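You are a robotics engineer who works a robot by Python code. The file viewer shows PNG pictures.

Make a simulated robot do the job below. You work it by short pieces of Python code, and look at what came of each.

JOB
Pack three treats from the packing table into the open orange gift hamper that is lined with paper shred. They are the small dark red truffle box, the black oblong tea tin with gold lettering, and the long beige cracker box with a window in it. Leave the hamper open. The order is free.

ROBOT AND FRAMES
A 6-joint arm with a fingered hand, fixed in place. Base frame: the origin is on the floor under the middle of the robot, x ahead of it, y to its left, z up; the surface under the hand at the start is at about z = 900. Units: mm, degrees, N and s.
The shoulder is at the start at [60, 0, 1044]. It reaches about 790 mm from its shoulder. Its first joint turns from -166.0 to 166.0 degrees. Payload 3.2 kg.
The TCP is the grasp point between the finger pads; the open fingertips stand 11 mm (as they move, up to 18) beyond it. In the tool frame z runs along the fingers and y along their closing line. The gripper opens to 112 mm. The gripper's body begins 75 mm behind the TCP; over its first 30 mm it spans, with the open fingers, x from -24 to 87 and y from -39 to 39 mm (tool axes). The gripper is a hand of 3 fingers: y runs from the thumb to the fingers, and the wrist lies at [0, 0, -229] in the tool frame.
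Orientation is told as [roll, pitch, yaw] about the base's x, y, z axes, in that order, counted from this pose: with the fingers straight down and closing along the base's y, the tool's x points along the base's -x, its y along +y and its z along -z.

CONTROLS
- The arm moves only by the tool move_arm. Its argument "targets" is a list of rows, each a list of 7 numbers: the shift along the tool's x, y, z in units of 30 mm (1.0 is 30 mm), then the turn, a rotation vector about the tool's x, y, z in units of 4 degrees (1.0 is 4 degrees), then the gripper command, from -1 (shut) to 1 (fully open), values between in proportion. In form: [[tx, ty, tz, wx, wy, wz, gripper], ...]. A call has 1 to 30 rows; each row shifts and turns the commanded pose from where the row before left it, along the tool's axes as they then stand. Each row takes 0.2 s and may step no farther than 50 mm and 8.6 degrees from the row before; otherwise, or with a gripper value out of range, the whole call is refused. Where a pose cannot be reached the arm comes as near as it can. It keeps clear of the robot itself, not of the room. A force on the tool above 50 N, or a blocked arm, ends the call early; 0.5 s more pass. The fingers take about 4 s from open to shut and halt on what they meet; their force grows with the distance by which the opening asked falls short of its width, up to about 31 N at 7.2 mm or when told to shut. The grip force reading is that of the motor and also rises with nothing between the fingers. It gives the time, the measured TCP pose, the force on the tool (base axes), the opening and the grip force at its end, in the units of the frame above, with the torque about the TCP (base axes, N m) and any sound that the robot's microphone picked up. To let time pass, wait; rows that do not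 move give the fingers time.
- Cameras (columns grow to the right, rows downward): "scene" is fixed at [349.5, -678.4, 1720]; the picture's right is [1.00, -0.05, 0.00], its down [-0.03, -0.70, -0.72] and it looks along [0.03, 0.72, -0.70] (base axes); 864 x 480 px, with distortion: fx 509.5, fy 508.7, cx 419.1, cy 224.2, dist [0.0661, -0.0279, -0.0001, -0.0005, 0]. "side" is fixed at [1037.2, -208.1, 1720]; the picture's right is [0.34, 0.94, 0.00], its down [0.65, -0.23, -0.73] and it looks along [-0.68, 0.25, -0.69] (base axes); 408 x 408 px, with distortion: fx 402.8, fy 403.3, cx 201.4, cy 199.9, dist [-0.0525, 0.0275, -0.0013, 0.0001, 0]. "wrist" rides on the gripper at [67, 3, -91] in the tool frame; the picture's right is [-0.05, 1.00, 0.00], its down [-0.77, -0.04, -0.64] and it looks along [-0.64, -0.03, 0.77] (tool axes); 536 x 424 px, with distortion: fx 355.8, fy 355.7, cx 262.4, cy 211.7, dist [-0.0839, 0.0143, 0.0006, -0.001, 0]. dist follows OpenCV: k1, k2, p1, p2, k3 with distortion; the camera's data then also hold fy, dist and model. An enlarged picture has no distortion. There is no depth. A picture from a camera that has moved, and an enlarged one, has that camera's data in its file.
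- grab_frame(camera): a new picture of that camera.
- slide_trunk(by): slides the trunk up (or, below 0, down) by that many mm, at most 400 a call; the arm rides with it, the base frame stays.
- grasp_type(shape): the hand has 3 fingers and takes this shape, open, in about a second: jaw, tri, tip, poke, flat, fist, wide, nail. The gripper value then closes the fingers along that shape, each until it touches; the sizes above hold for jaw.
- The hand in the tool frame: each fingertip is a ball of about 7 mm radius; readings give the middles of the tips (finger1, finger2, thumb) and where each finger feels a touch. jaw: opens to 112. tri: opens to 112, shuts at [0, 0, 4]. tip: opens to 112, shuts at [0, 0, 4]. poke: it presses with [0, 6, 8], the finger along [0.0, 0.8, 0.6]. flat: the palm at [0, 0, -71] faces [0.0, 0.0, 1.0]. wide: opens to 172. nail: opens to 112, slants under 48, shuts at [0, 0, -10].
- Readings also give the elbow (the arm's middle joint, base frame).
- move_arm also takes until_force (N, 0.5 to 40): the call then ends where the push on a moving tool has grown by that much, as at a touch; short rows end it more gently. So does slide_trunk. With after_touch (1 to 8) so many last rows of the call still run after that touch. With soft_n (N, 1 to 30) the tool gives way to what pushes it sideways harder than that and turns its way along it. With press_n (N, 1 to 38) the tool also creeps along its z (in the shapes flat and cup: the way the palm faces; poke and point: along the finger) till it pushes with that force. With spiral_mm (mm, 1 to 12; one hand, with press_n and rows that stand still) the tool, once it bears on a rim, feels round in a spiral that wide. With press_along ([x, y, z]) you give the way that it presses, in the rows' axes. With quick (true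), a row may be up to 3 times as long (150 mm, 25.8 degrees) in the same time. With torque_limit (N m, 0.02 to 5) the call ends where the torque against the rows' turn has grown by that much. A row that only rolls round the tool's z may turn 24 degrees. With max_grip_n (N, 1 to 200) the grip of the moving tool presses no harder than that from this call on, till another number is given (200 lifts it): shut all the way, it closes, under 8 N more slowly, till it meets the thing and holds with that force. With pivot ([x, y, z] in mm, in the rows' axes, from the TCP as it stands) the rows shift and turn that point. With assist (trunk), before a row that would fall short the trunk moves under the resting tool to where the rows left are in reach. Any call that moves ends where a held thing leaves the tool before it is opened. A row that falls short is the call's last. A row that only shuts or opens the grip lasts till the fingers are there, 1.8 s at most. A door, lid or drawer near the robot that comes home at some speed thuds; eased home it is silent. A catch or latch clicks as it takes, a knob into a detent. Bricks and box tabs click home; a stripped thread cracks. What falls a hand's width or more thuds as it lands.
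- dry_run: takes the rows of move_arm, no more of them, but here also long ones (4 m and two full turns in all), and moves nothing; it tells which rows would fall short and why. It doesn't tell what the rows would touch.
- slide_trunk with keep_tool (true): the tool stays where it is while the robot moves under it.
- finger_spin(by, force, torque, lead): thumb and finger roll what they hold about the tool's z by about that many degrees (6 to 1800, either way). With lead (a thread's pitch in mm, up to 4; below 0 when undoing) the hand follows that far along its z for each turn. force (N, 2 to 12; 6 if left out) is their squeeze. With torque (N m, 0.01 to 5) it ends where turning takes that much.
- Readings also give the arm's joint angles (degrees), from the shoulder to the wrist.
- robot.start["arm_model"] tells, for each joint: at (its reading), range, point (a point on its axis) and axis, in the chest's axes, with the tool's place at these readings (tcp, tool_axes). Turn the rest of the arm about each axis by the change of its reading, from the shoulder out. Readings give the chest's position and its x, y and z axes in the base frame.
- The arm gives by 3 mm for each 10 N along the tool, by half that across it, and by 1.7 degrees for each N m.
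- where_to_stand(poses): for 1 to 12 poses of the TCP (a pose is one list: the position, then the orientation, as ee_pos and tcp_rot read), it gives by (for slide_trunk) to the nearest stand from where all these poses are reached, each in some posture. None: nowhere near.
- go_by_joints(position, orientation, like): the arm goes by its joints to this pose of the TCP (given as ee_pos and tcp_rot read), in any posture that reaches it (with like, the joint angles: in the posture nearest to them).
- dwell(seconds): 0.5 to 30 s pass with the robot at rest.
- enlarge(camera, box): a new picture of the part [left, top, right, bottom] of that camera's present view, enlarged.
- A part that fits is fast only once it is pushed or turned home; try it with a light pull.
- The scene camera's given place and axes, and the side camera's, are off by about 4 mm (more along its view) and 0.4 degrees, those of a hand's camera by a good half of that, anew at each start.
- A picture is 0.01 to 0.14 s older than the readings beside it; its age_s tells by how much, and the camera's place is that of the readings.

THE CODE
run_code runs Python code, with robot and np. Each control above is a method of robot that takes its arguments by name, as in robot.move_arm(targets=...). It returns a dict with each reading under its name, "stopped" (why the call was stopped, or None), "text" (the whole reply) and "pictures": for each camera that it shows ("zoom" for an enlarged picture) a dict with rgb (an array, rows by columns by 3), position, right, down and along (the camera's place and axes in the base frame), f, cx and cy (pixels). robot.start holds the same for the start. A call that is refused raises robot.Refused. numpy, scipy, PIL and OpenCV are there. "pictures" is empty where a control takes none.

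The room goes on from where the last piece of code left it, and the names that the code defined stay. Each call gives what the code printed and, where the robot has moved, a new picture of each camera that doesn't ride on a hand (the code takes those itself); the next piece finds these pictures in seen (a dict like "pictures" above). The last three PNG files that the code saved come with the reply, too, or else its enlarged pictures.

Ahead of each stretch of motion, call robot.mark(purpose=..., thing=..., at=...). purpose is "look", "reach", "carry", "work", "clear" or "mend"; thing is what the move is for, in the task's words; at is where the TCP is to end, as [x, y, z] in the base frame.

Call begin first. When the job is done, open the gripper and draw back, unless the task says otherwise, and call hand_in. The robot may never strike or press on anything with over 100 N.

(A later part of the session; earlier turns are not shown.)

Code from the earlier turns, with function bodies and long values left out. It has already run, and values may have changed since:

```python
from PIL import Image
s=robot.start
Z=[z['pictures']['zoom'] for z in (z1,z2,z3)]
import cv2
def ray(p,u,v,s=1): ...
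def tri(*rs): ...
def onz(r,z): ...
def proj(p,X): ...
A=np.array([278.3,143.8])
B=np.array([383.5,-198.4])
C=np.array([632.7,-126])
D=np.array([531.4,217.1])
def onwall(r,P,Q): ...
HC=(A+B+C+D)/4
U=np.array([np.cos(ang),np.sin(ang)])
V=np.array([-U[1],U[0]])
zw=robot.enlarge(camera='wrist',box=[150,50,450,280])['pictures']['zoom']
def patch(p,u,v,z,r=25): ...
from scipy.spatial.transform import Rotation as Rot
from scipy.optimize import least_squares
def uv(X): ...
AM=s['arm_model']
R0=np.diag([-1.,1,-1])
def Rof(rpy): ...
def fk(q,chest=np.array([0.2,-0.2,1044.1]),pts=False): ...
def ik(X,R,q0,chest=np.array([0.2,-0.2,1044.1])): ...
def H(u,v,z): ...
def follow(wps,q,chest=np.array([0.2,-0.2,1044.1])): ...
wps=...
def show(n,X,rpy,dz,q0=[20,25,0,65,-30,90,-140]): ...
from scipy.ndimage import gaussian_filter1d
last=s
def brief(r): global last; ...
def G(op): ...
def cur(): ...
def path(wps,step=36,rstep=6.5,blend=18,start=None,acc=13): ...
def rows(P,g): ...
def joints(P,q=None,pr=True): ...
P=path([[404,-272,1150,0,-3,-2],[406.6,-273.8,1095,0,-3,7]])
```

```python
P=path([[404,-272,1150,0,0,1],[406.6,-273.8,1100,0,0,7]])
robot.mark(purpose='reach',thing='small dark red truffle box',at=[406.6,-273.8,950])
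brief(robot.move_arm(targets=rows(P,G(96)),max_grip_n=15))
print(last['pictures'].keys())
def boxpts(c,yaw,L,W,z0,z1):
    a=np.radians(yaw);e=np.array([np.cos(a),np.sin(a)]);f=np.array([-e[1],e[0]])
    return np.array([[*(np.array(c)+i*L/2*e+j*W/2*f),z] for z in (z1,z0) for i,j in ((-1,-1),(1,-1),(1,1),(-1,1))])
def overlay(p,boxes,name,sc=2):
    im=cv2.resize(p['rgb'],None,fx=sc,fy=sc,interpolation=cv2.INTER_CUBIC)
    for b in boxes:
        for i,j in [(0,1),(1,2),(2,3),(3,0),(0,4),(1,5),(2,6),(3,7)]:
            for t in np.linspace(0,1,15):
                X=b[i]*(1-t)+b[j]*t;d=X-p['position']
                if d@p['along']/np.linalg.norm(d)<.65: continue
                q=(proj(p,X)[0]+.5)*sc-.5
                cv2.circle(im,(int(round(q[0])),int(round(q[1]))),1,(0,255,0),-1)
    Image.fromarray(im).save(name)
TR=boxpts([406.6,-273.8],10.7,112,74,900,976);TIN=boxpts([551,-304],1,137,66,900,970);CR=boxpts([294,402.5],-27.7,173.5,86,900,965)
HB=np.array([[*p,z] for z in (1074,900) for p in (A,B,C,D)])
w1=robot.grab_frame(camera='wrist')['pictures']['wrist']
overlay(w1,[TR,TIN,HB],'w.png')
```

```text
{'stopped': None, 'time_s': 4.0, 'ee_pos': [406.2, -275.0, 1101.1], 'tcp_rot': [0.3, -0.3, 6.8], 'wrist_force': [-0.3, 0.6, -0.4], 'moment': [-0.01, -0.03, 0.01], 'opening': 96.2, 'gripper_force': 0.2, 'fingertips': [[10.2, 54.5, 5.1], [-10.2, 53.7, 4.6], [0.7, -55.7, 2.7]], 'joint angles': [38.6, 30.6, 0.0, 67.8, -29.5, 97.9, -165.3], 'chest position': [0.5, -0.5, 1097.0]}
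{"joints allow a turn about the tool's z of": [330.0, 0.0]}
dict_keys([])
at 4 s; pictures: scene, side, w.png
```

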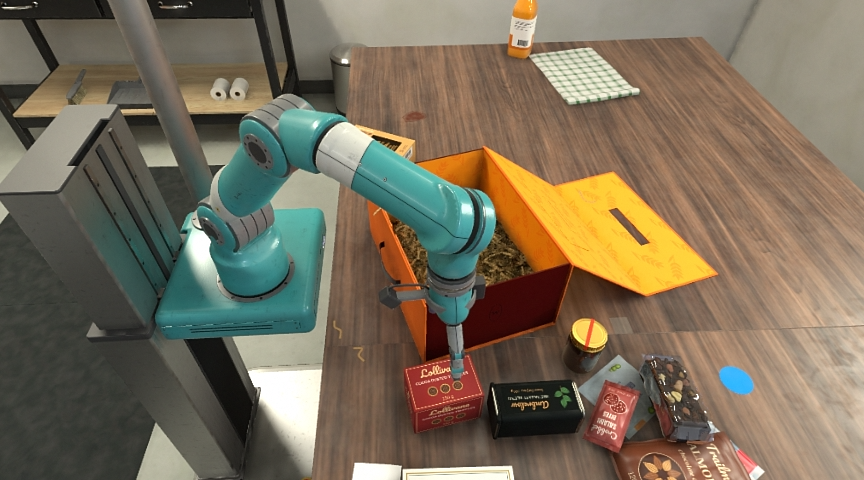

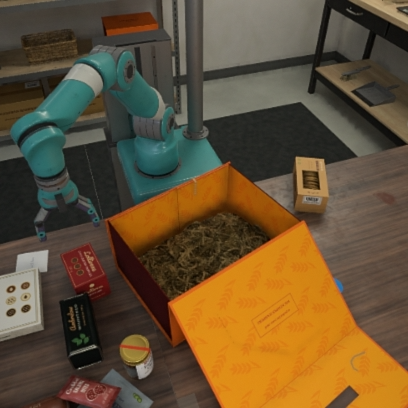

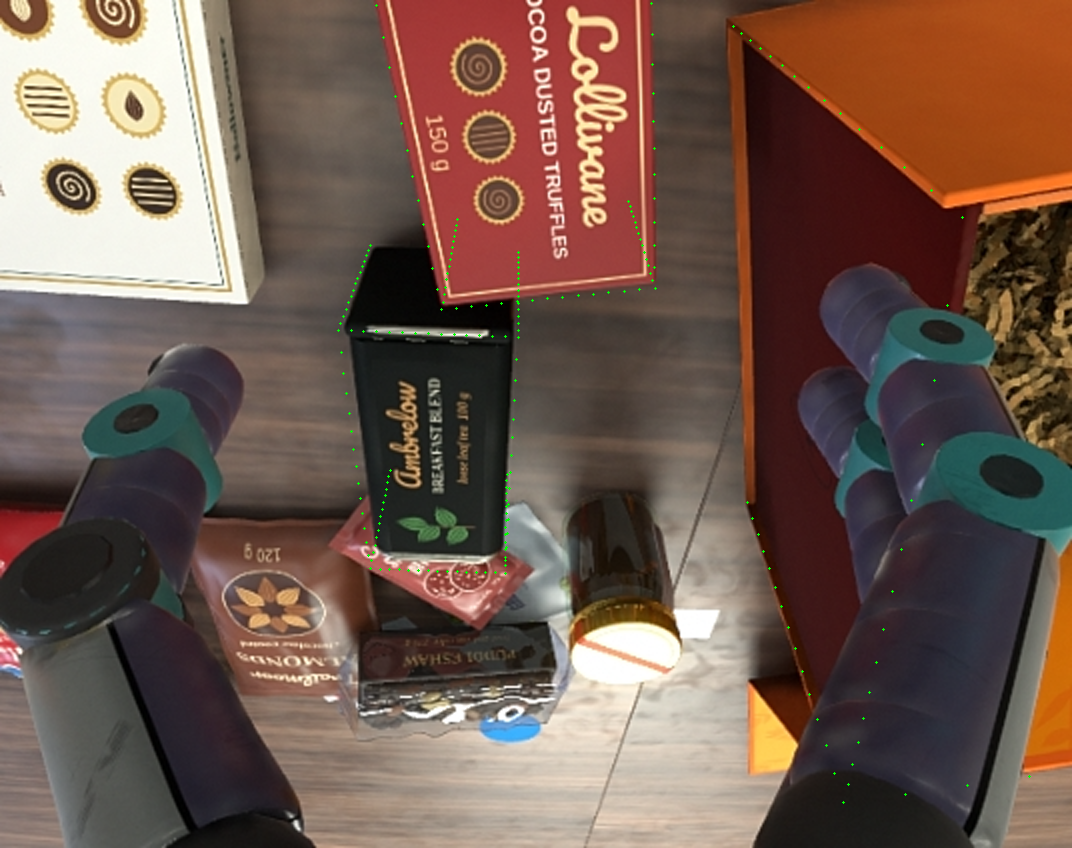

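```python
def tool_pt(p,u,v,x,sc=2):
    o,d=ray(p,u,v,sc);R=Rof(last['tcp_rot']);o=R.T@(o-np.array(last['ee_pos']));d=R.T@d
    return o+d*(x-o[0])/d[0]
print([tool_pt(w1,*a) for a in [(866,308,10),(941,331,19),(1010,477,20),(197,388,0),(137,418,10),(80,573,11)]])
P=path([[406.6,-273.8,1010,0,0,10.7],[406.6,-273.8,952,0,0,10.7]],step=26,acc=10)
joints(P)
print(robot.dry_run(targets=rows(P,G(96)))['text'])
```

```text
[array([10. , 52.2,  2.8]), array([ 19. ,  51.5, -18.1]), array([ 20. ,  45.7, -44.7]), array([  0. , -54.9,   2.4]), array([ 10. , -52.4, -18. ]), array([ 11. , -46.5, -45.3])]
[ 406.2 -275.  1101.1    0.3   -0.3    6.8] [-128.9 -258.1] [  38.7   30.2    0.    68.5  -29.3   97.6 -165.3] 0.0
[ 406.2 -274.9 1094.2    0.3   -0.3    7.1] [-128.8 -258.1] [  38.6   30.2    0.    69.9  -28.5   95.7 -164.7] 0.0
[ 406.3 -274.7 1077.6    0.2   -0.2    7.8] [-128.7 -257.9] [  38.6   30.5    0.    73.1  -26.7   91.2 -163.5] 0.0
[ 406.4 -274.4 1052.1    0.1   -0.1    8.9] [-128.5 -257.6] [  38.5   31.3    0.    77.3  -24.3   84.7 -161.9] 0.0
[ 406.5 -274.  1026.6    0.1   -0.1    9.9] [-128.3 -257.3] [  38.4   32.6    0.    80.9  -22.2   78.7 -160.6] 0.0
[ 406.6 -273.8 1001.     0.    -0.    10.5] [-128.2 -257.1] [  38.3   34.2    0.    83.8  -20.3   73.  -159.2] 0.0
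[ 406.6 -273.8  975.5    0.    -0.    10.7] [-128.2 -257.1] [  38.3   36.2    0.    86.2  -18.5   67.6 -157.5] 0.0
[ 406.6 -273.8  958.9    0.    -0.    10.7] [-128.2 -257.1] [  38.3   37.7    0.    87.4  -17.4   64.3 -156.4] 0.0
[ 406.6 -273.8  952.     0.     0.    10.7] [-128.2 -257.1] [  38.3   38.4    0.    87.9  -17.    62.9 -156. ] 0.0
every row is in reach
fingertips at the last pose, as now bent (base frame): [[388.0, -223.0, 947.0], [407.0, -219.0, 947.0], [418.0, -329.0, 949.0]]
at 4 s; pictures: scene, side
```

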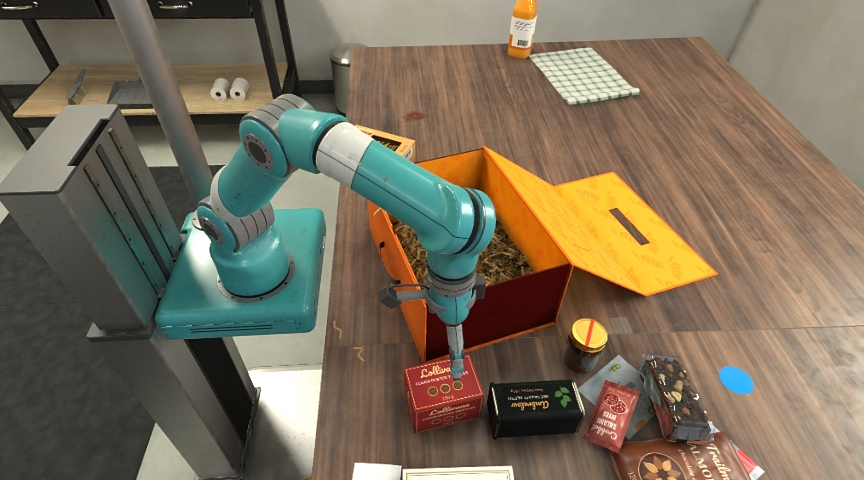

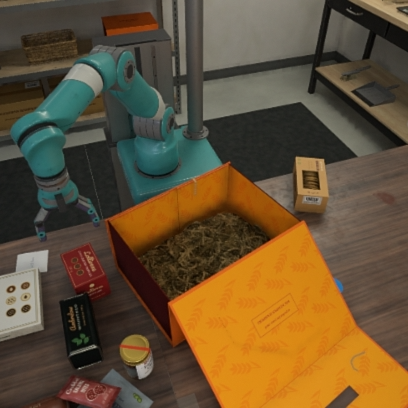

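```python
P=path([[406.6,-273.8,1010,0,0,10.7],[406.6,-273.8,955,0,0,10.7]],step=26,acc=10)
robot.mark(purpose='reach',thing='small dark red truffle box',at=[406.6,-273.8,955])
brief(robot.move_arm(targets=rows(P,G(96))))
if not last['stopped']:
    brief(robot.move_arm(targets=[[0,0,0,0,0,0,-1]],max_grip_n=15))
    print(last['text'])
w2=robot.grab_frame(camera='wrist')['pictures']['wrist']
overlay(w2,[TR],'w.png')
```

```text
{'stopped': None, 'time_s': 5.9, 'ee_pos': [407.8, -273.3, 956.3], 'tcp_rot': [-0.2, 0.1, 10.7], 'wrist_force': [-0.3, -0.5, 0.4], 'moment': [0.0, -0.01, 0.0], 'opening': 96.2, 'gripper_force': 0.1, 'fingertips': [[10.2, 54.5, 5.1], [-10.2, 53.7, 4.6], [0.7, -55.7, 2.7]], 'joint angles': [38.1, 38.3, 0.0, 87.3, -17.4, 63.7, -156.0], 'chest position': [0.4, -0.4, 1097.0]}
{"joints allow a turn about the tool's z of": [320.0, -10.0]}
{'stopped': None, 'time_s': 7.7, 'ee_pos': [407.8, -273.5, 956.2], 'tcp_rot': [-0.2, 0.0, 10.7], 'wrist_force': [0.5, 0.6, 1.2], 'moment': [0.04, -0.02, 0.03], 'opening': 67.1, 'gripper_force': 15.2, 'fingertips': [[9.8, 39.2, 4.0], [-10.0, 39.7, 3.1], [-0.6, -44.0, 2.4]], 'joint angles': [38.1, 38.3, 0.0, 87.3, -17.4, 63.6, -156.0], 'chest position': [0.4, -0.4, 1097.0]}
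{'mean force': [0.02, 0.0, -0.01], 'touch': [[10.5, 33.6, 3.6], [-9.4, 34.8, 4.1], [0.0, -39.3, 3.3]], "joints allow a turn about the tool's z of": [320.0, -10.0]}
time_s: 7.7
ee_pos: [407.8, -273.5, 956.2]
tcp_rot: [-0.2, 0.0, 10.7]
wrist_force: [0.5, 0.6, 1.2]
mean force: [0.02, 0.0, -0.01]
moment: [0.04, -0.02, 0.03]
opening: 67.1
gripper_force: 15.2
shape: jaw
fingertips: [[9.8, 39.2, 4.0], [-10.0, 39.7, 3.1], [-0.6, -44.0, 2.4]]
touch: [[10.5, 33.6, 3.6], [-9.4, 34.8, 4.1], [0.0, -39.3, 3.3]]
joint angles: [38.1, 38.3, 0.0, 87.3, -17.4, 63.6, -156.0]
elbow: [227.2, -129.6, 1309.0]
joints allow a turn about the tool's z of: [320.0, -10.0]
trunk travel left (down, up): [-582.0, 8.0]
chest position: [0.4, -0.4, 1097.0]
chest axes: [[1.0, 0.0, 0.0], [0.0, 1.0, 0.0], [0.0, 0.0, 1.0]]
at 8 s; pictures: scene, side, w.png
```

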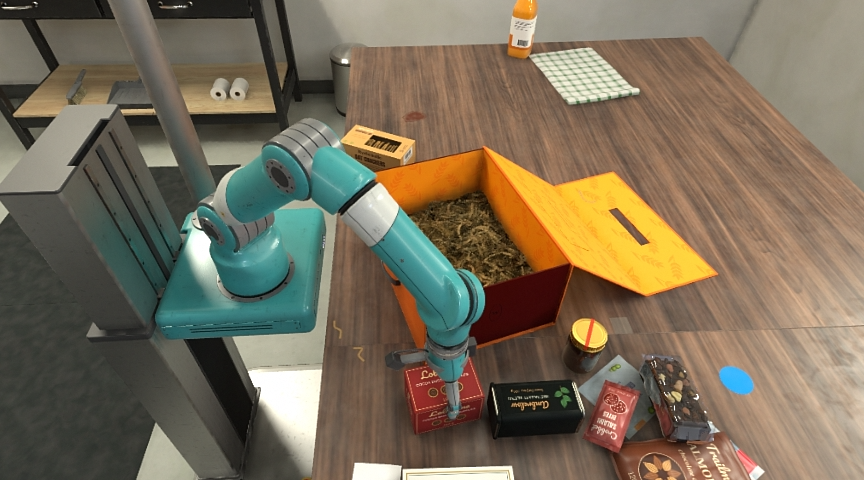

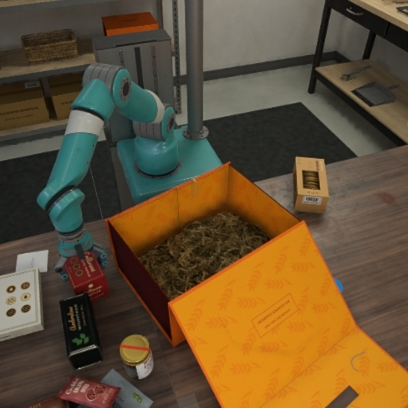

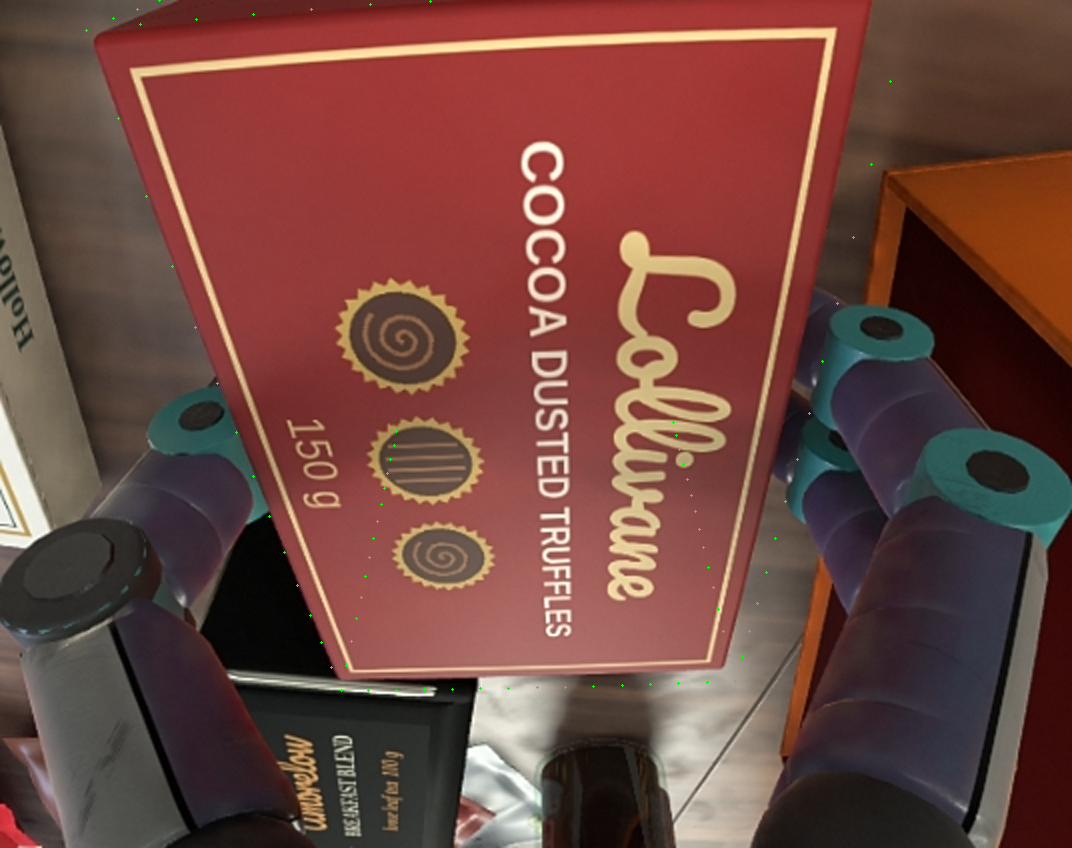

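```python
def held(box):
    R=Rof(last['tcp_rot']);pts=[]
    for i,j in [(0,1),(1,2),(2,3),(3,0),(0,4),(1,5),(2,6),(3,7),(4,5),(5,6),(6,7),(7,4)]:
        for t in np.linspace(0,1,25): pts.append(box[i]*(1-t)+box[j]*t)
    return (np.array(pts)-last['ee_pos'])@R
def handpts(op):
    h=op/2+16
    pts=[[x,sg*y,z] for x in (-20,0,20) for sg in (-1,1) for y,z in ((h,11),(h+2,-18),(max(h-6,57),-45),(40,-75))]
    pts+=[[x,y,z] for x in (60,87) for y in (-22,0,25) for z in (-75,-90,-115)]
    pts+=[[45*np.cos(a),45*np.sin(a),z] for a in np.linspace(0,6.28,13) for z in range(-240,-80,15)]
    return np.array(pts,float)
def wall_clear(P,pts):
    out=[]
    for a,b in zip(P[:-1],P[1:]):
        m=1e9
        for t in np.linspace(0,1,6):
            p=a*(1-t)+b*t;X=pts@Rof(p[3:]).T+p[:3]
            u=np.abs((X[:,:2]-HC)@U);v=np.abs((X[:,:2]-HC)@V);dz=np.maximum(X[:,2]-1076,0)
            ins=(u<128)&(v<176)
            dh=np.where(ins,np.minimum(128-u,176-v),np.hypot(np.maximum(u-128,0),np.maximum(v-176,0)))
            m=min(m,np.hypot(np.maximum(dh-4,0),dz).min())
        out.append(m)
    return np.round(out)
ob=held(TR)
P=path([[405,-276,1040,0,0,9],[408,-276,1170,0,0,0],[*H(-10,-98,1170),0,0,16.5],[*H(-10,-98,1045),0,0,16.5]],step=32,blend=20,acc=11)
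joints(P);print(wall_clear(P,ob),wall_clear(P,handpts(70)))
print(robot.dry_run(targets=rows(P,-1))['text'])
```

```text
[ 407.8 -273.5  956.2   -0.2    0.    10.7] [-126.9 -257.2] [  38.1   38.     0.    87.5  -17.4   63.6 -155.9] 0.0
[ 407.6 -273.7  963.6   -0.2    0.    10.5] [-127.2 -257.3] [  38.2   37.3    0.    87.   -17.8   65.1 -156.3] 0.0
[ 407.  -274.3  981.6   -0.1    0.    10.2] [-128.  -257.6] [  38.3   35.8    0.    85.6  -19.    68.8 -157.3] 0.0
[ 406.  -275.1 1010.1   -0.1    0.     9.6] [-129.1 -258.2] [  38.5   33.6    0.    82.7  -21.    74.9 -159. ] 0.0
[ 405.4 -275.8 1040.8   -0.     0.     8.6] [-129.8 -258.7] [  38.6   31.9    0.    78.9  -23.5   82.  -160.7] 0.0
[ 405.8 -276.  1071.6   -0.     0.     6.8] [-129.6 -259. ] [  38.6   30.8    0.    73.9  -26.5   89.7 -161.8] 0.0
[ 406.4 -276.  1102.4   -0.     0.     4.7] [-129.  -259.2] [  38.5   30.4    0.    67.9  -30.    98.2 -163.2] 0.0
[ 407.2 -275.8 1132.9    0.     0.     2.6] [-128.1 -259.2] [  38.4   30.9    0.    60.4  -34.4  107.7 -165.4] 0.0
[ 409.5 -271.  1158.6    0.     0.     1.2] [-124.6 -255.2] [  37.8   31.7    0.    53.3  -39.1  116.7 -168.1] 0.0
[ 416.6 -251.8 1168.9    0.     0.     2.2] [-112.4 -238.8] [  35.2   30.7    0.    52.7  -40.4  119.1 -167.8] 0.0
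[ 426.5 -223.7 1170.     0.     0.     4.6] [ -94.9 -214.8] [  31.4   28.7    0.    55.8  -39.5  117.4 -165.4] 0.0
[ 436.8 -194.7 1170.     0.     0.     7.1] [ -76.8 -189.9] [  27.3   27.3    0.    58.2  -38.7  116.  -163.1] 0.0
[ 447.1 -165.7 1170.     0.     0.     9.7] [ -58.7 -165. ] [  23.1   26.5    0.    59.5  -38.3  115.2 -161.1] 0.0
[ 457.3 -136.8 1170.     0.     0.    12.2] [ -40.6 -140.1] [  19.    26.3    0.    59.9  -38.2  115.  -159.3] 0.0
[ 467.1 -109.1 1168.5    0.     0.    14.6] [ -23.4 -116.4] [  15.    26.5    0.    59.8  -38.   114.8 -157.6] 0.0
[ 473.3  -91.6 1156.4    0.     0.    16.2] [ -12.4 -101.3] [  12.4   26.5    0.    62.5  -36.   110.9 -154.6] 0.0
[ 474.7  -87.8 1129.6    0.     0.    16.5] [-10.1 -98.1] [  11.9   26.     0.    69.2  -31.8  102.3 -150.2] 0.0
[ 474.7  -87.7 1098.9    0.     0.    16.5] [-10. -98.] [  11.9   26.1    0.    75.6  -28.    93.5 -146.4] 0.0
[ 474.7  -87.7 1070.4    0.     0.    16.5] [-10. -98.] [  11.9   26.9    0.    80.6  -25.    86.1 -143.4] 0.0
[ 474.7  -87.7 1052.4    0.     0.    16.5] [-10. -98.] [  11.9   27.7    0.    83.4  -23.4   81.6 -141.8] 0.0
[ 474.7  -87.7 1045.     0.     0.    16.5] [-10. -98.] [  11.9   28.     0.    84.4  -22.7   79.9 -141.1] 0.0
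[40. 40. 40. 41. 41. 40. 40. 39. 40. 38. 38. 38. 38. 37. 39. 36. 37. 37.
 37. 37.] [20. 20. 21. 22. 24. 27. 31. 53. 75. 82. 83. 88. 84. 82. 72. 48. 26. 23.
 21. 21.]
every row is in reach
fingertips at the last pose, as now bent (base frame): [[453.0, -54.0, 1040.0], [473.0, -48.0, 1039.0], [487.0, -130.0, 1041.0]]
at 8 s; pictures: scene, side
```

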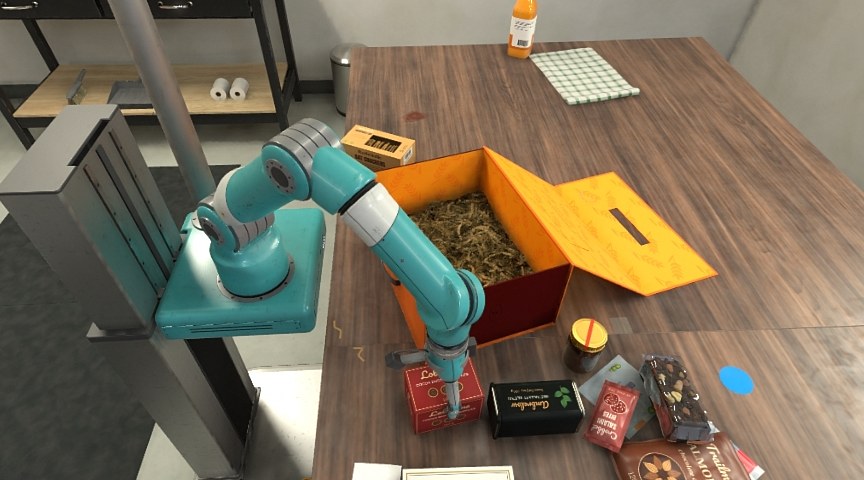

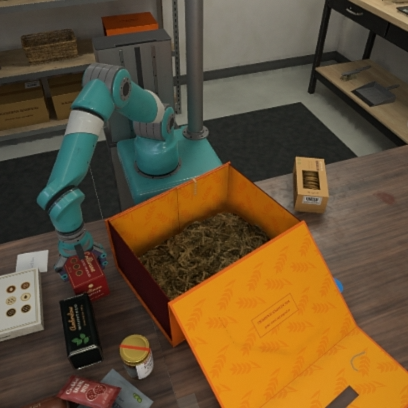

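```python
P=path([[405,-276,1040,0,0,9],[408,-276,1163,0,0,0],[*H(-10,-101,1163),0,0,16.5],[*H(-10,-101,1040),0,0,16.5]],step=32,blend=20,acc=11)
print(wall_clear(P,ob).min(),wall_clear(P,handpts(70)).min())
robot.mark(purpose='carry',thing='small dark red truffle box',at=H(-10,-101,1005).tolist())
brief(robot.move_arm(targets=rows(P,-1)))
w3=robot.grab_frame(camera='wrist')['pictures']['wrist']
overlay(w3,[HB],'w.png')
Image.fromarray(robot.enlarge(camera='scene',box=[340,130,600,370])['pictures']['zoom']['rgb']).save('a.png')
Image.fromarray(robot.enlarge(camera='side',box=[95,145,315,365])['pictures']['zoom']['rgb']).resize((816,816),Image.LANCZOS).save('b.png')
```

```text
30.0 17.0
{'stopped': None, 'time_s': 12.0, 'ee_pos': [476.3, -92.3, 1037.4], 'tcp_rot': [-0.3, 0.2, 16.3], 'wrist_force': [-1.0, 0.6, -1.9], 'moment': [0.01, -0.02, -0.03], 'opening': 66.3, 'gripper_force': 14.5, 'fingertips': [[9.8, 39.2, 4.0], [-10.0, 39.7, 3.1], [-0.6, -44.0, 2.4]], 'joint angles': [12.3, 29.1, 0.0, 84.5, -22.6, 78.6, -140.8], 'chest position': [0.4, -0.4, 1097.0]}
{'touch': [[9.5, 35.1, 4.6], [-10.3, 35.4, 4.0], [0.7, -39.2, 2.9]], "joints allow a turn about the tool's z of": [310.0, -30.0]}
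at 12 s; pictures: scene, side, w.png, a.png, b.png
```

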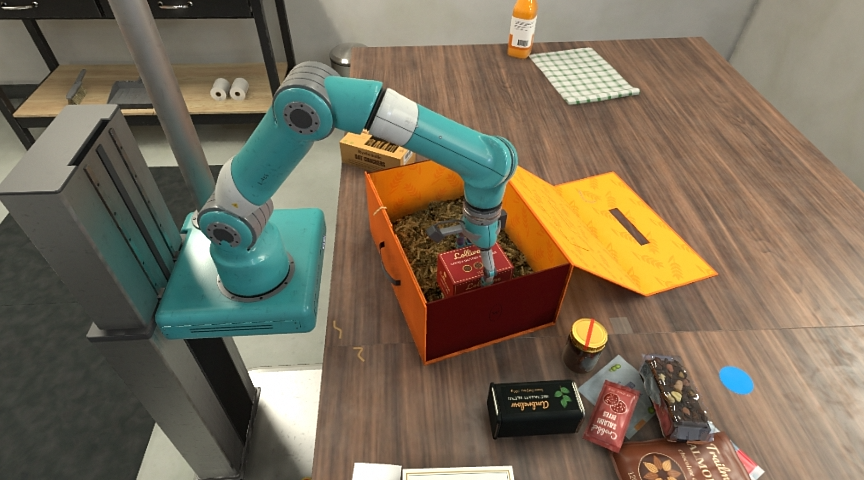

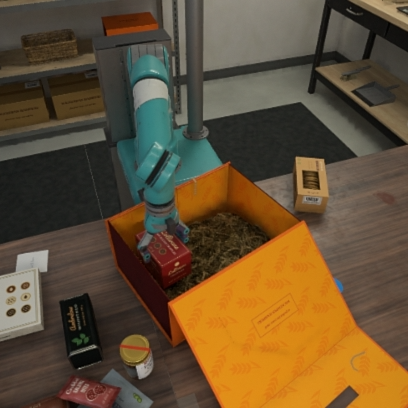

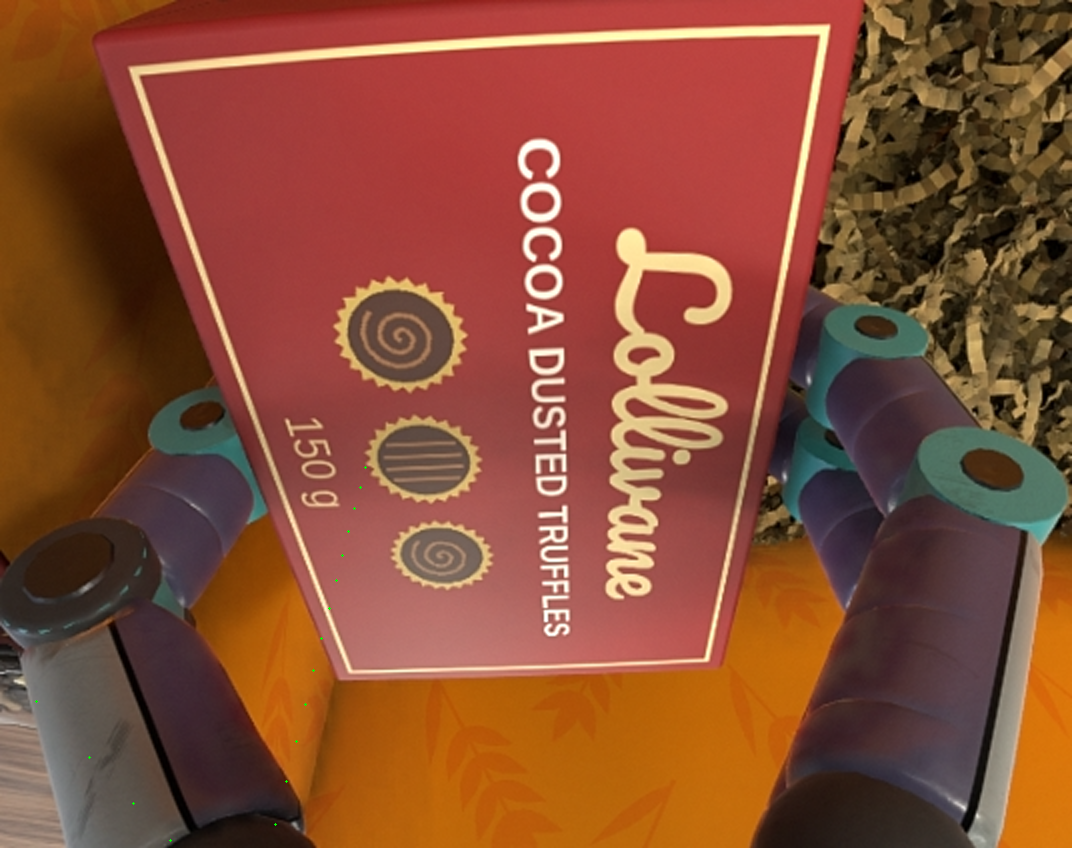

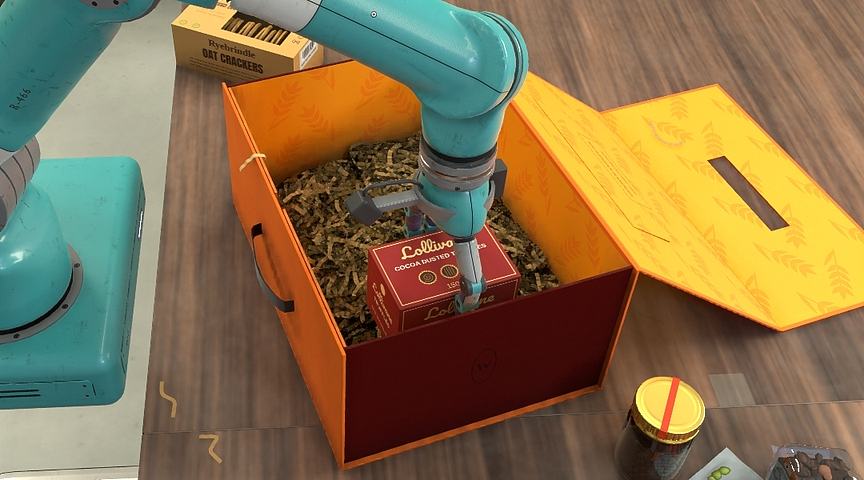

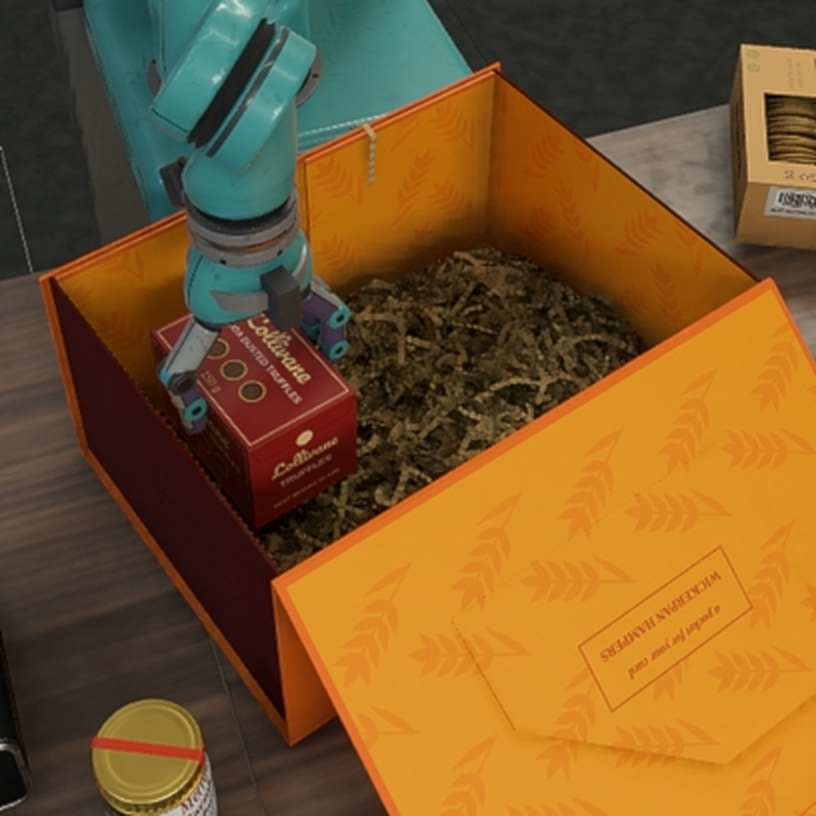

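```python
def down(dist,n):
    c=cur();return np.array([c+np.array([0,0,-dist*i/n,0,0,0]) for i in range(n+1)])
brief(robot.move_arm(targets=rows(down(70,14),-1),until_force=3.0))
print(last['text'])
w3=robot.grab_frame(camera='wrist')['pictures']['wrist']
overlay(w3,[HB],'w.png')
Image.fromarray(robot.enlarge(camera='side',box=[95,145,315,365])['pictures']['zoom']['rgb']).resize((816,816),Image.LANCZOS).save('b.png')
```

```text
{'stopped': "stopped in row 9: the force on the tool changed by as much as was asked; the commanded pose now lies on the row's line, as far along as the tool got", 'time_s': 14.3, 'ee_pos': [475.0, -90.7, 1003.9], 'tcp_rot': [-0.3, 0.2, 16.3], 'wrist_force': [-1.5, 0.3, 0.2], 'moment': [-0.01, -0.04, 0.02], 'opening': 66.3, 'gripper_force': 14.5, 'fingertips': [[9.8, 39.2, 4.0], [-10.0, 39.7, 3.1], [-0.6, -44.0, 2.4]], 'joint angles': [12.0, 31.1, 0.0, 88.9, -19.9, 70.6, -137.7], 'chest position': [0.3, -0.4, 1097.0]}
{'touch': [[10.1, 35.5, 3.5], [-9.9, 35.3, 3.3], [0.2, -39.3, 3.3]], "joints allow a turn about the tool's z of": [310.0, -30.0], 'stopped in row 9': "the force on the tool changed by as much as was asked; the commanded pose now lies on the row's line, as far along as the tool got"}
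time_s: 14.3
ee_pos: [475.0, -90.7, 1003.9]
tcp_rot: [-0.3, 0.2, 16.3]
wrist_force: [-1.5, 0.3, 0.2]
moment: [-0.01, -0.04, 0.02]
opening: 66.3
gripper_force: 14.5
shape: jaw
fingertips: [[9.8, 39.2, 4.0], [-10.0, 39.7, 3.1], [-0.6, -44.0, 2.4]]
touch: [[10.1, 35.5, 3.5], [-9.9, 35.3, 3.3], [0.2, -39.3, 3.3]]
joint angles: [12.0, 31.1, 0.0, 88.9, -19.9, 70.6, -137.7]
elbow: [239.9, -40.4, 1334.5]
joints allow a turn about the tool's z of: [310.0, -30.0]
trunk travel left (down, up): [-581.0, 9.0]
chest position: [0.3, -0.4, 1097.0]
chest axes: [[1.0, 0.0, 0.0001], [0.0, 1.0, 0.0], [-0.0001, 0.0, 1.0]]
stopped in row 9: the force on the tool changed by as much as was asked; the commanded pose now lies on the row's line, as far along as the tool got
at 14 s; pictures: scene, side, w.png, b.png
```

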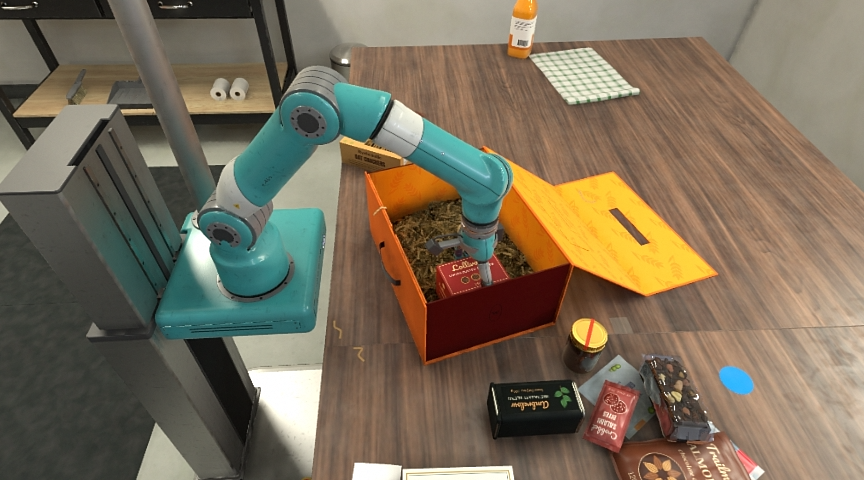

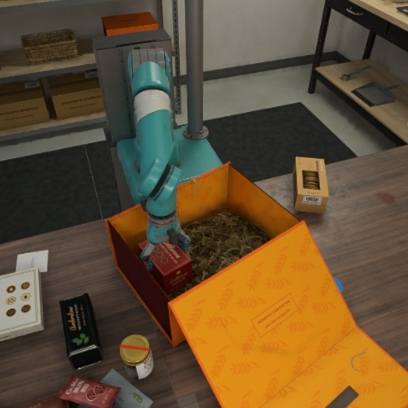

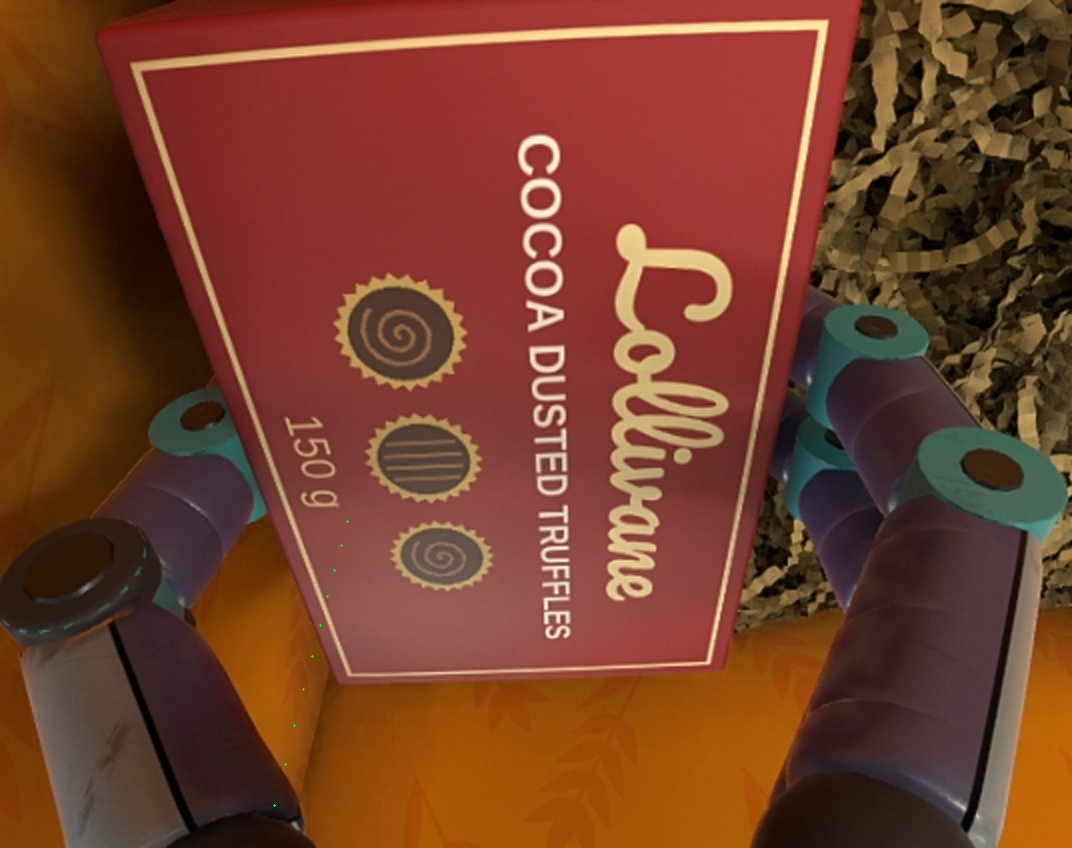

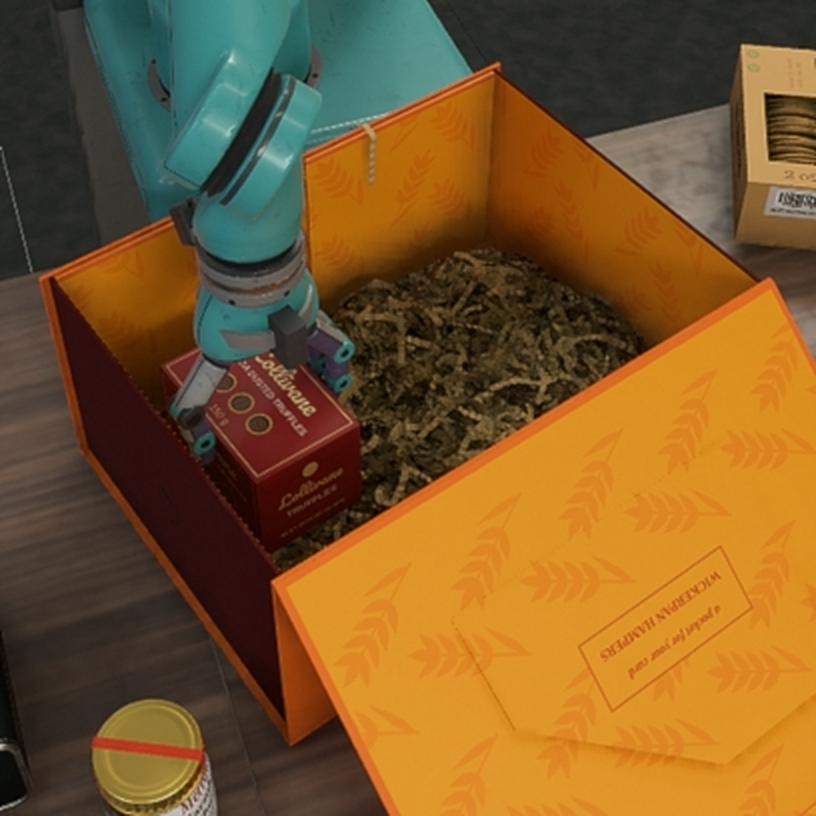

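```python
print('-v edge',[uv(onz(ray(zw,*a),950)) for a in [(30,197),(48,250),(62,290),(95,340),(115,368)]])
print('+v edge',[uv(onz(ray(zw,*a),955)) for a in [(485,55),(492,120),(500,200),(495,250)]])
print('+u edge',[uv(onz(ray(zw,*a),950)) for a in [(150,368),(250,350),(350,325),(470,300)]])
# top view of the shred from the start pictures
def ortho(p,z,sc=2):
    g=np.mgrid[-140:140:1/sc,-190:190:1/sc];sh=g.shape[1:];g=g.reshape(2,-1).T
    q=proj(p,np.c_[HC+g[:,:1]*U+g[:,1:]*V,np.full(len(g),z)]).astype(np.float32)
    return cv2.remap(p['rgb'],q[:,0].reshape(sh),q[:,1].reshape(sh),cv2.INTER_LINEAR)
im=ortho(zw,955)
for (u0,u1,v0,v1) in [(-66,46,-141,-67),(-33,103,-43,23),(-72,102,52,138)]:
    cv2.rectangle(im,(2*(v0+190),2*(u0+140)),(2*(v1+190),2*(u1+140)),(0,255,0),1)
Image.fromarray(im).save('o.png')
c=cur()
P=path([[c[0],c[1],1125,0,0,16.5],[535,-304,1125,0,-18,1],[551,-304,1000,0,-18,1]],step=34,blend=20,acc=12)
joints(P);print(wall_clear(P,handpts(90)))
print(robot.dry_run(targets=rows(P,G(88)))['text'])
```

```text
-v edge [array([ -66.4, -153.9]), array([ -19.6, -164. ]), array([  20.2, -172.3]), array([  80.9, -171. ]), array([ 119.3, -168.8])]
+v edge [array([-65.9, 164.4]), array([-20.4, 166.9]), array([ 45.2, 170. ]), array([ 90.5, 165. ])]
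+u edge [array([ 129.9, -138.4]), array([137.6, -44.9]), array([136.7,  45.2]), array([141.4, 145. ])]
[ 475.   -90.7 1003.9   -0.3    0.2   16.3] [ -10.6 -101. ] [  12.1   30.9    0.    89.   -20.    70.7 -137.7] 0.0
[ 475.   -90.7 1011.8   -0.3    0.2   16.3] [ -10.6 -101. ] [  12.1   30.3    0.    88.1  -20.5   72.5 -138.4] 0.0
[ 475.   -90.7 1031.1   -0.2    0.2   16.3] [ -10.6 -101. ] [  12.1   29.1    0.    85.9  -21.9   76.8 -140. ] 0.0
[ 475.   -90.7 1061.7   -0.2    0.1   16.4] [ -10.6 -101. ] [  12.2   27.5    0.    81.6  -24.5   84.1 -142.8] 0.0
[ 475.1  -91.2 1093.3   -0.1    0.    16.4] [ -10.6 -101.5] [  12.3   26.5    0.    76.3  -27.5   92.2 -146.1] 0.0
[ 477.3  -98.8 1117.4   -0.    -0.7   15.9] [ -10.7 -109.4] [  13.4   26.6    0.    70.9  -29.8   98.4 -149.5] 0.0
[ 484.  -122.9 1124.6   -0.    -2.7   14.2] [ -11.  -134.4] [  16.8   27.9    0.    67.2  -29.1   99.3 -151.6] 0.0
[ 492.6 -153.4 1125.    -0.    -5.3   11.9] [ -11.5 -166.1] [  20.9   30.1    0.    63.6  -27.1   98.3 -153.2] 0.0
[ 501.3 -184.3 1125.     0.    -7.9    9.7] [ -11.9 -198.2] [  24.8   32.9    0.    59.1  -25.3   97.8 -154.7] 0.0
[ 510.  -215.2 1125.     0.   -10.5    7.5] [ -12.4 -230.3] [  28.3   36.4    0.    53.4  -23.8   98.1 -156.2] 0.0
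[ 518.7 -246.1 1125.     0.   -13.1    5.2] [ -12.8 -262.4] [  31.6   40.7    0.    46.   -22.7   99.5 -157.7] 0.0
[ 527.3 -276.3 1124.3    0.   -15.7    3. ] [ -13.2 -293.8] [  34.6   46.4    0.    36.   -22.5  102.7 -159.4] 0.0
[ 534.6 -298.1 1114.9    0.   -17.5    1.4] [ -12.3 -316.8] [  36.4   51.5    0.    28.6  -21.9  103.9 -159.9] 0.0
[ 539.5 -303.7 1088.9    0.   -18.     1. ] [  -9.2 -323.6] [  36.7   50.9    0.    35.8  -17.4   94.7 -157. ] 0.0
[ 543.7 -304.  1057.3    0.   -18.     1. ] [  -5.3 -325. ] [  36.5   50.6    0.    43.3  -13.4   85.5 -154.5] 0.0
[ 547.5 -304.  1027.     0.   -18.     1. ] [  -1.6 -326.1] [  36.2   51.6    0.    47.9  -10.5   78.5 -152.8] 0.0
[ 550.  -304.  1007.9    0.   -18.     1. ] [   0.7 -326.8] [  36.    52.7    0.    50.    -8.8   74.6 -152. ] 0.0
[ 551. -304. 1000.    0.  -18.    1.] [   1.7 -327.1] [  36.    53.2    0.    50.6   -8.2   73.2 -151.7] 0.0
[ 8.  8.  8.  9. 11. 30. 39. 51. 35. 34. 39. 60. 77. 77. 78. 79. 80.]
every row is in reach
fingertips at the last pose, as now bent (base frame): [[543.0, -265.0, 992.0], [562.0, -264.0, 998.0], [554.0, -348.0, 996.0]]
at 14 s; pictures: scene, side, o.png
```

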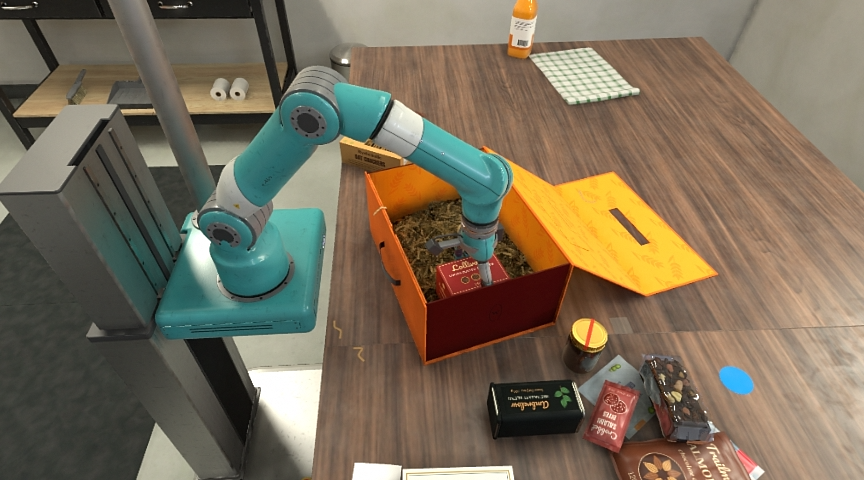

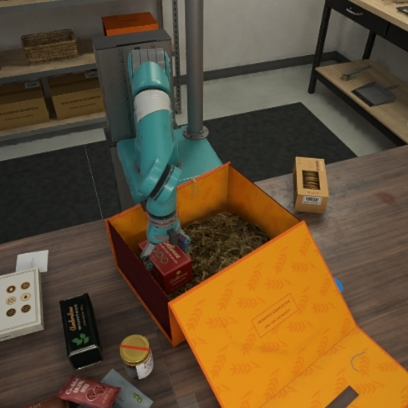

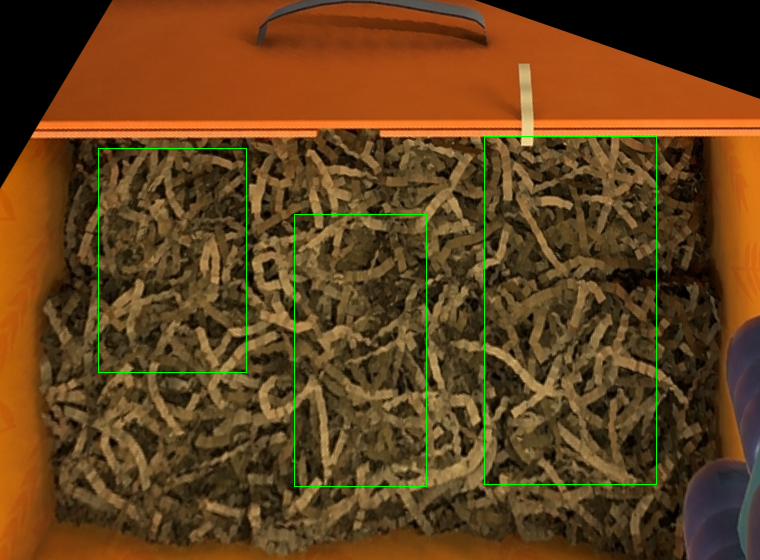

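```python
c=cur()
robot.mark(purpose='clear',thing='small dark red truffle box',at=[c[0],c[1],1110])
P=path([[c[0],c[1],1110,0,0,16.4]],step=32,acc=11)
brief(robot.move_arm(targets=[[0,0,0,0,0,0,G(87)]]+rows(P,G(87))))
w4=robot.grab_frame(camera='wrist')['pictures']['wrist']
TR2=boxpts(H(-11.5,-103,0)[:2],16.3,112,74,947,1023)
overlay(w4,[TR2,HB],'a.png')
if not last['stopped']:
    P=path([[483,-125,1125,0,-2.5,14.5],[527,-296,1112,0,-18,1],[550,-304,1000,0,-18,1]],step=34,blend=22,acc=12)
    print(wall_clear(P,handpts(90)))
    d=robot.dry_run(targets=rows(P,G(90)))['text'];print(d)
    if d.startswith('every') and wall_clear(P,handpts(90)).min()>20:
        robot.mark(purpose='reach',thing='black oblong tea tin',at=[551,-304,944])
        brief(robot.move_arm(targets=rows(P,G(90))))
        w5=robot.grab_frame(camera='wrist')['pictures']['wrist']
        overlay(w5,[TIN,HB],'b.png')
```

```text
{'stopped': None, 'time_s': 17.1, 'ee_pos': [474.1, -90.8, 1109.9], 'tcp_rot': [0.3, -0.1, 16.7], 'wrist_force': [-0.2, 0.1, 0.3], 'moment': [0.02, -0.02, 0.02], 'opening': 85.8, 'gripper_force': 0.0, 'fingertips': [[9.4, 50.1, 4.6], [-10.5, 50.1, 3.7], [-0.2, -50.3, 3.1]], 'joint angles': [12.5, 26.2, 0.0, 73.4, -29.1, 96.5, -148.6], 'chest position': [0.3, -0.3, 1097.0]}
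{"joints allow a turn about the tool's z of": [320.0, -20.0]}
[25. 25. 31. 48. 35. 26. 26. 41. 61. 70. 73. 76. 79.]
every row is in reach
fingertips at the last pose, as now bent (base frame): [[542.0, -255.0, 993.0], [561.0, -255.0, 999.0], [553.0, -356.0, 997.0]]
{'stopped': None, 'time_s': 20.1, 'ee_pos': [551.6, -305.1, 999.0], 'tcp_rot': [-0.2, -17.9, 1.2], 'wrist_force': [0.5, 1.1, 0.3], 'moment': [0.0, -0.02, 0.0], 'opening': 88.7, 'gripper_force': 0.0, 'fingertips': [[10.0, 52.6, 4.9], [-9.7, 51.6, 5.4], [-0.3, -52.3, 2.9]], 'joint angles': [36.0, 53.8, 0.0, 49.8, -8.5, 73.4, -151.8], 'chest position': [0.3, -0.4, 1097.0]}
{"joints allow a turn about the tool's z of": [320.0, -20.0]}
at 20 s; pictures: scene, side, a.png, b.png
```

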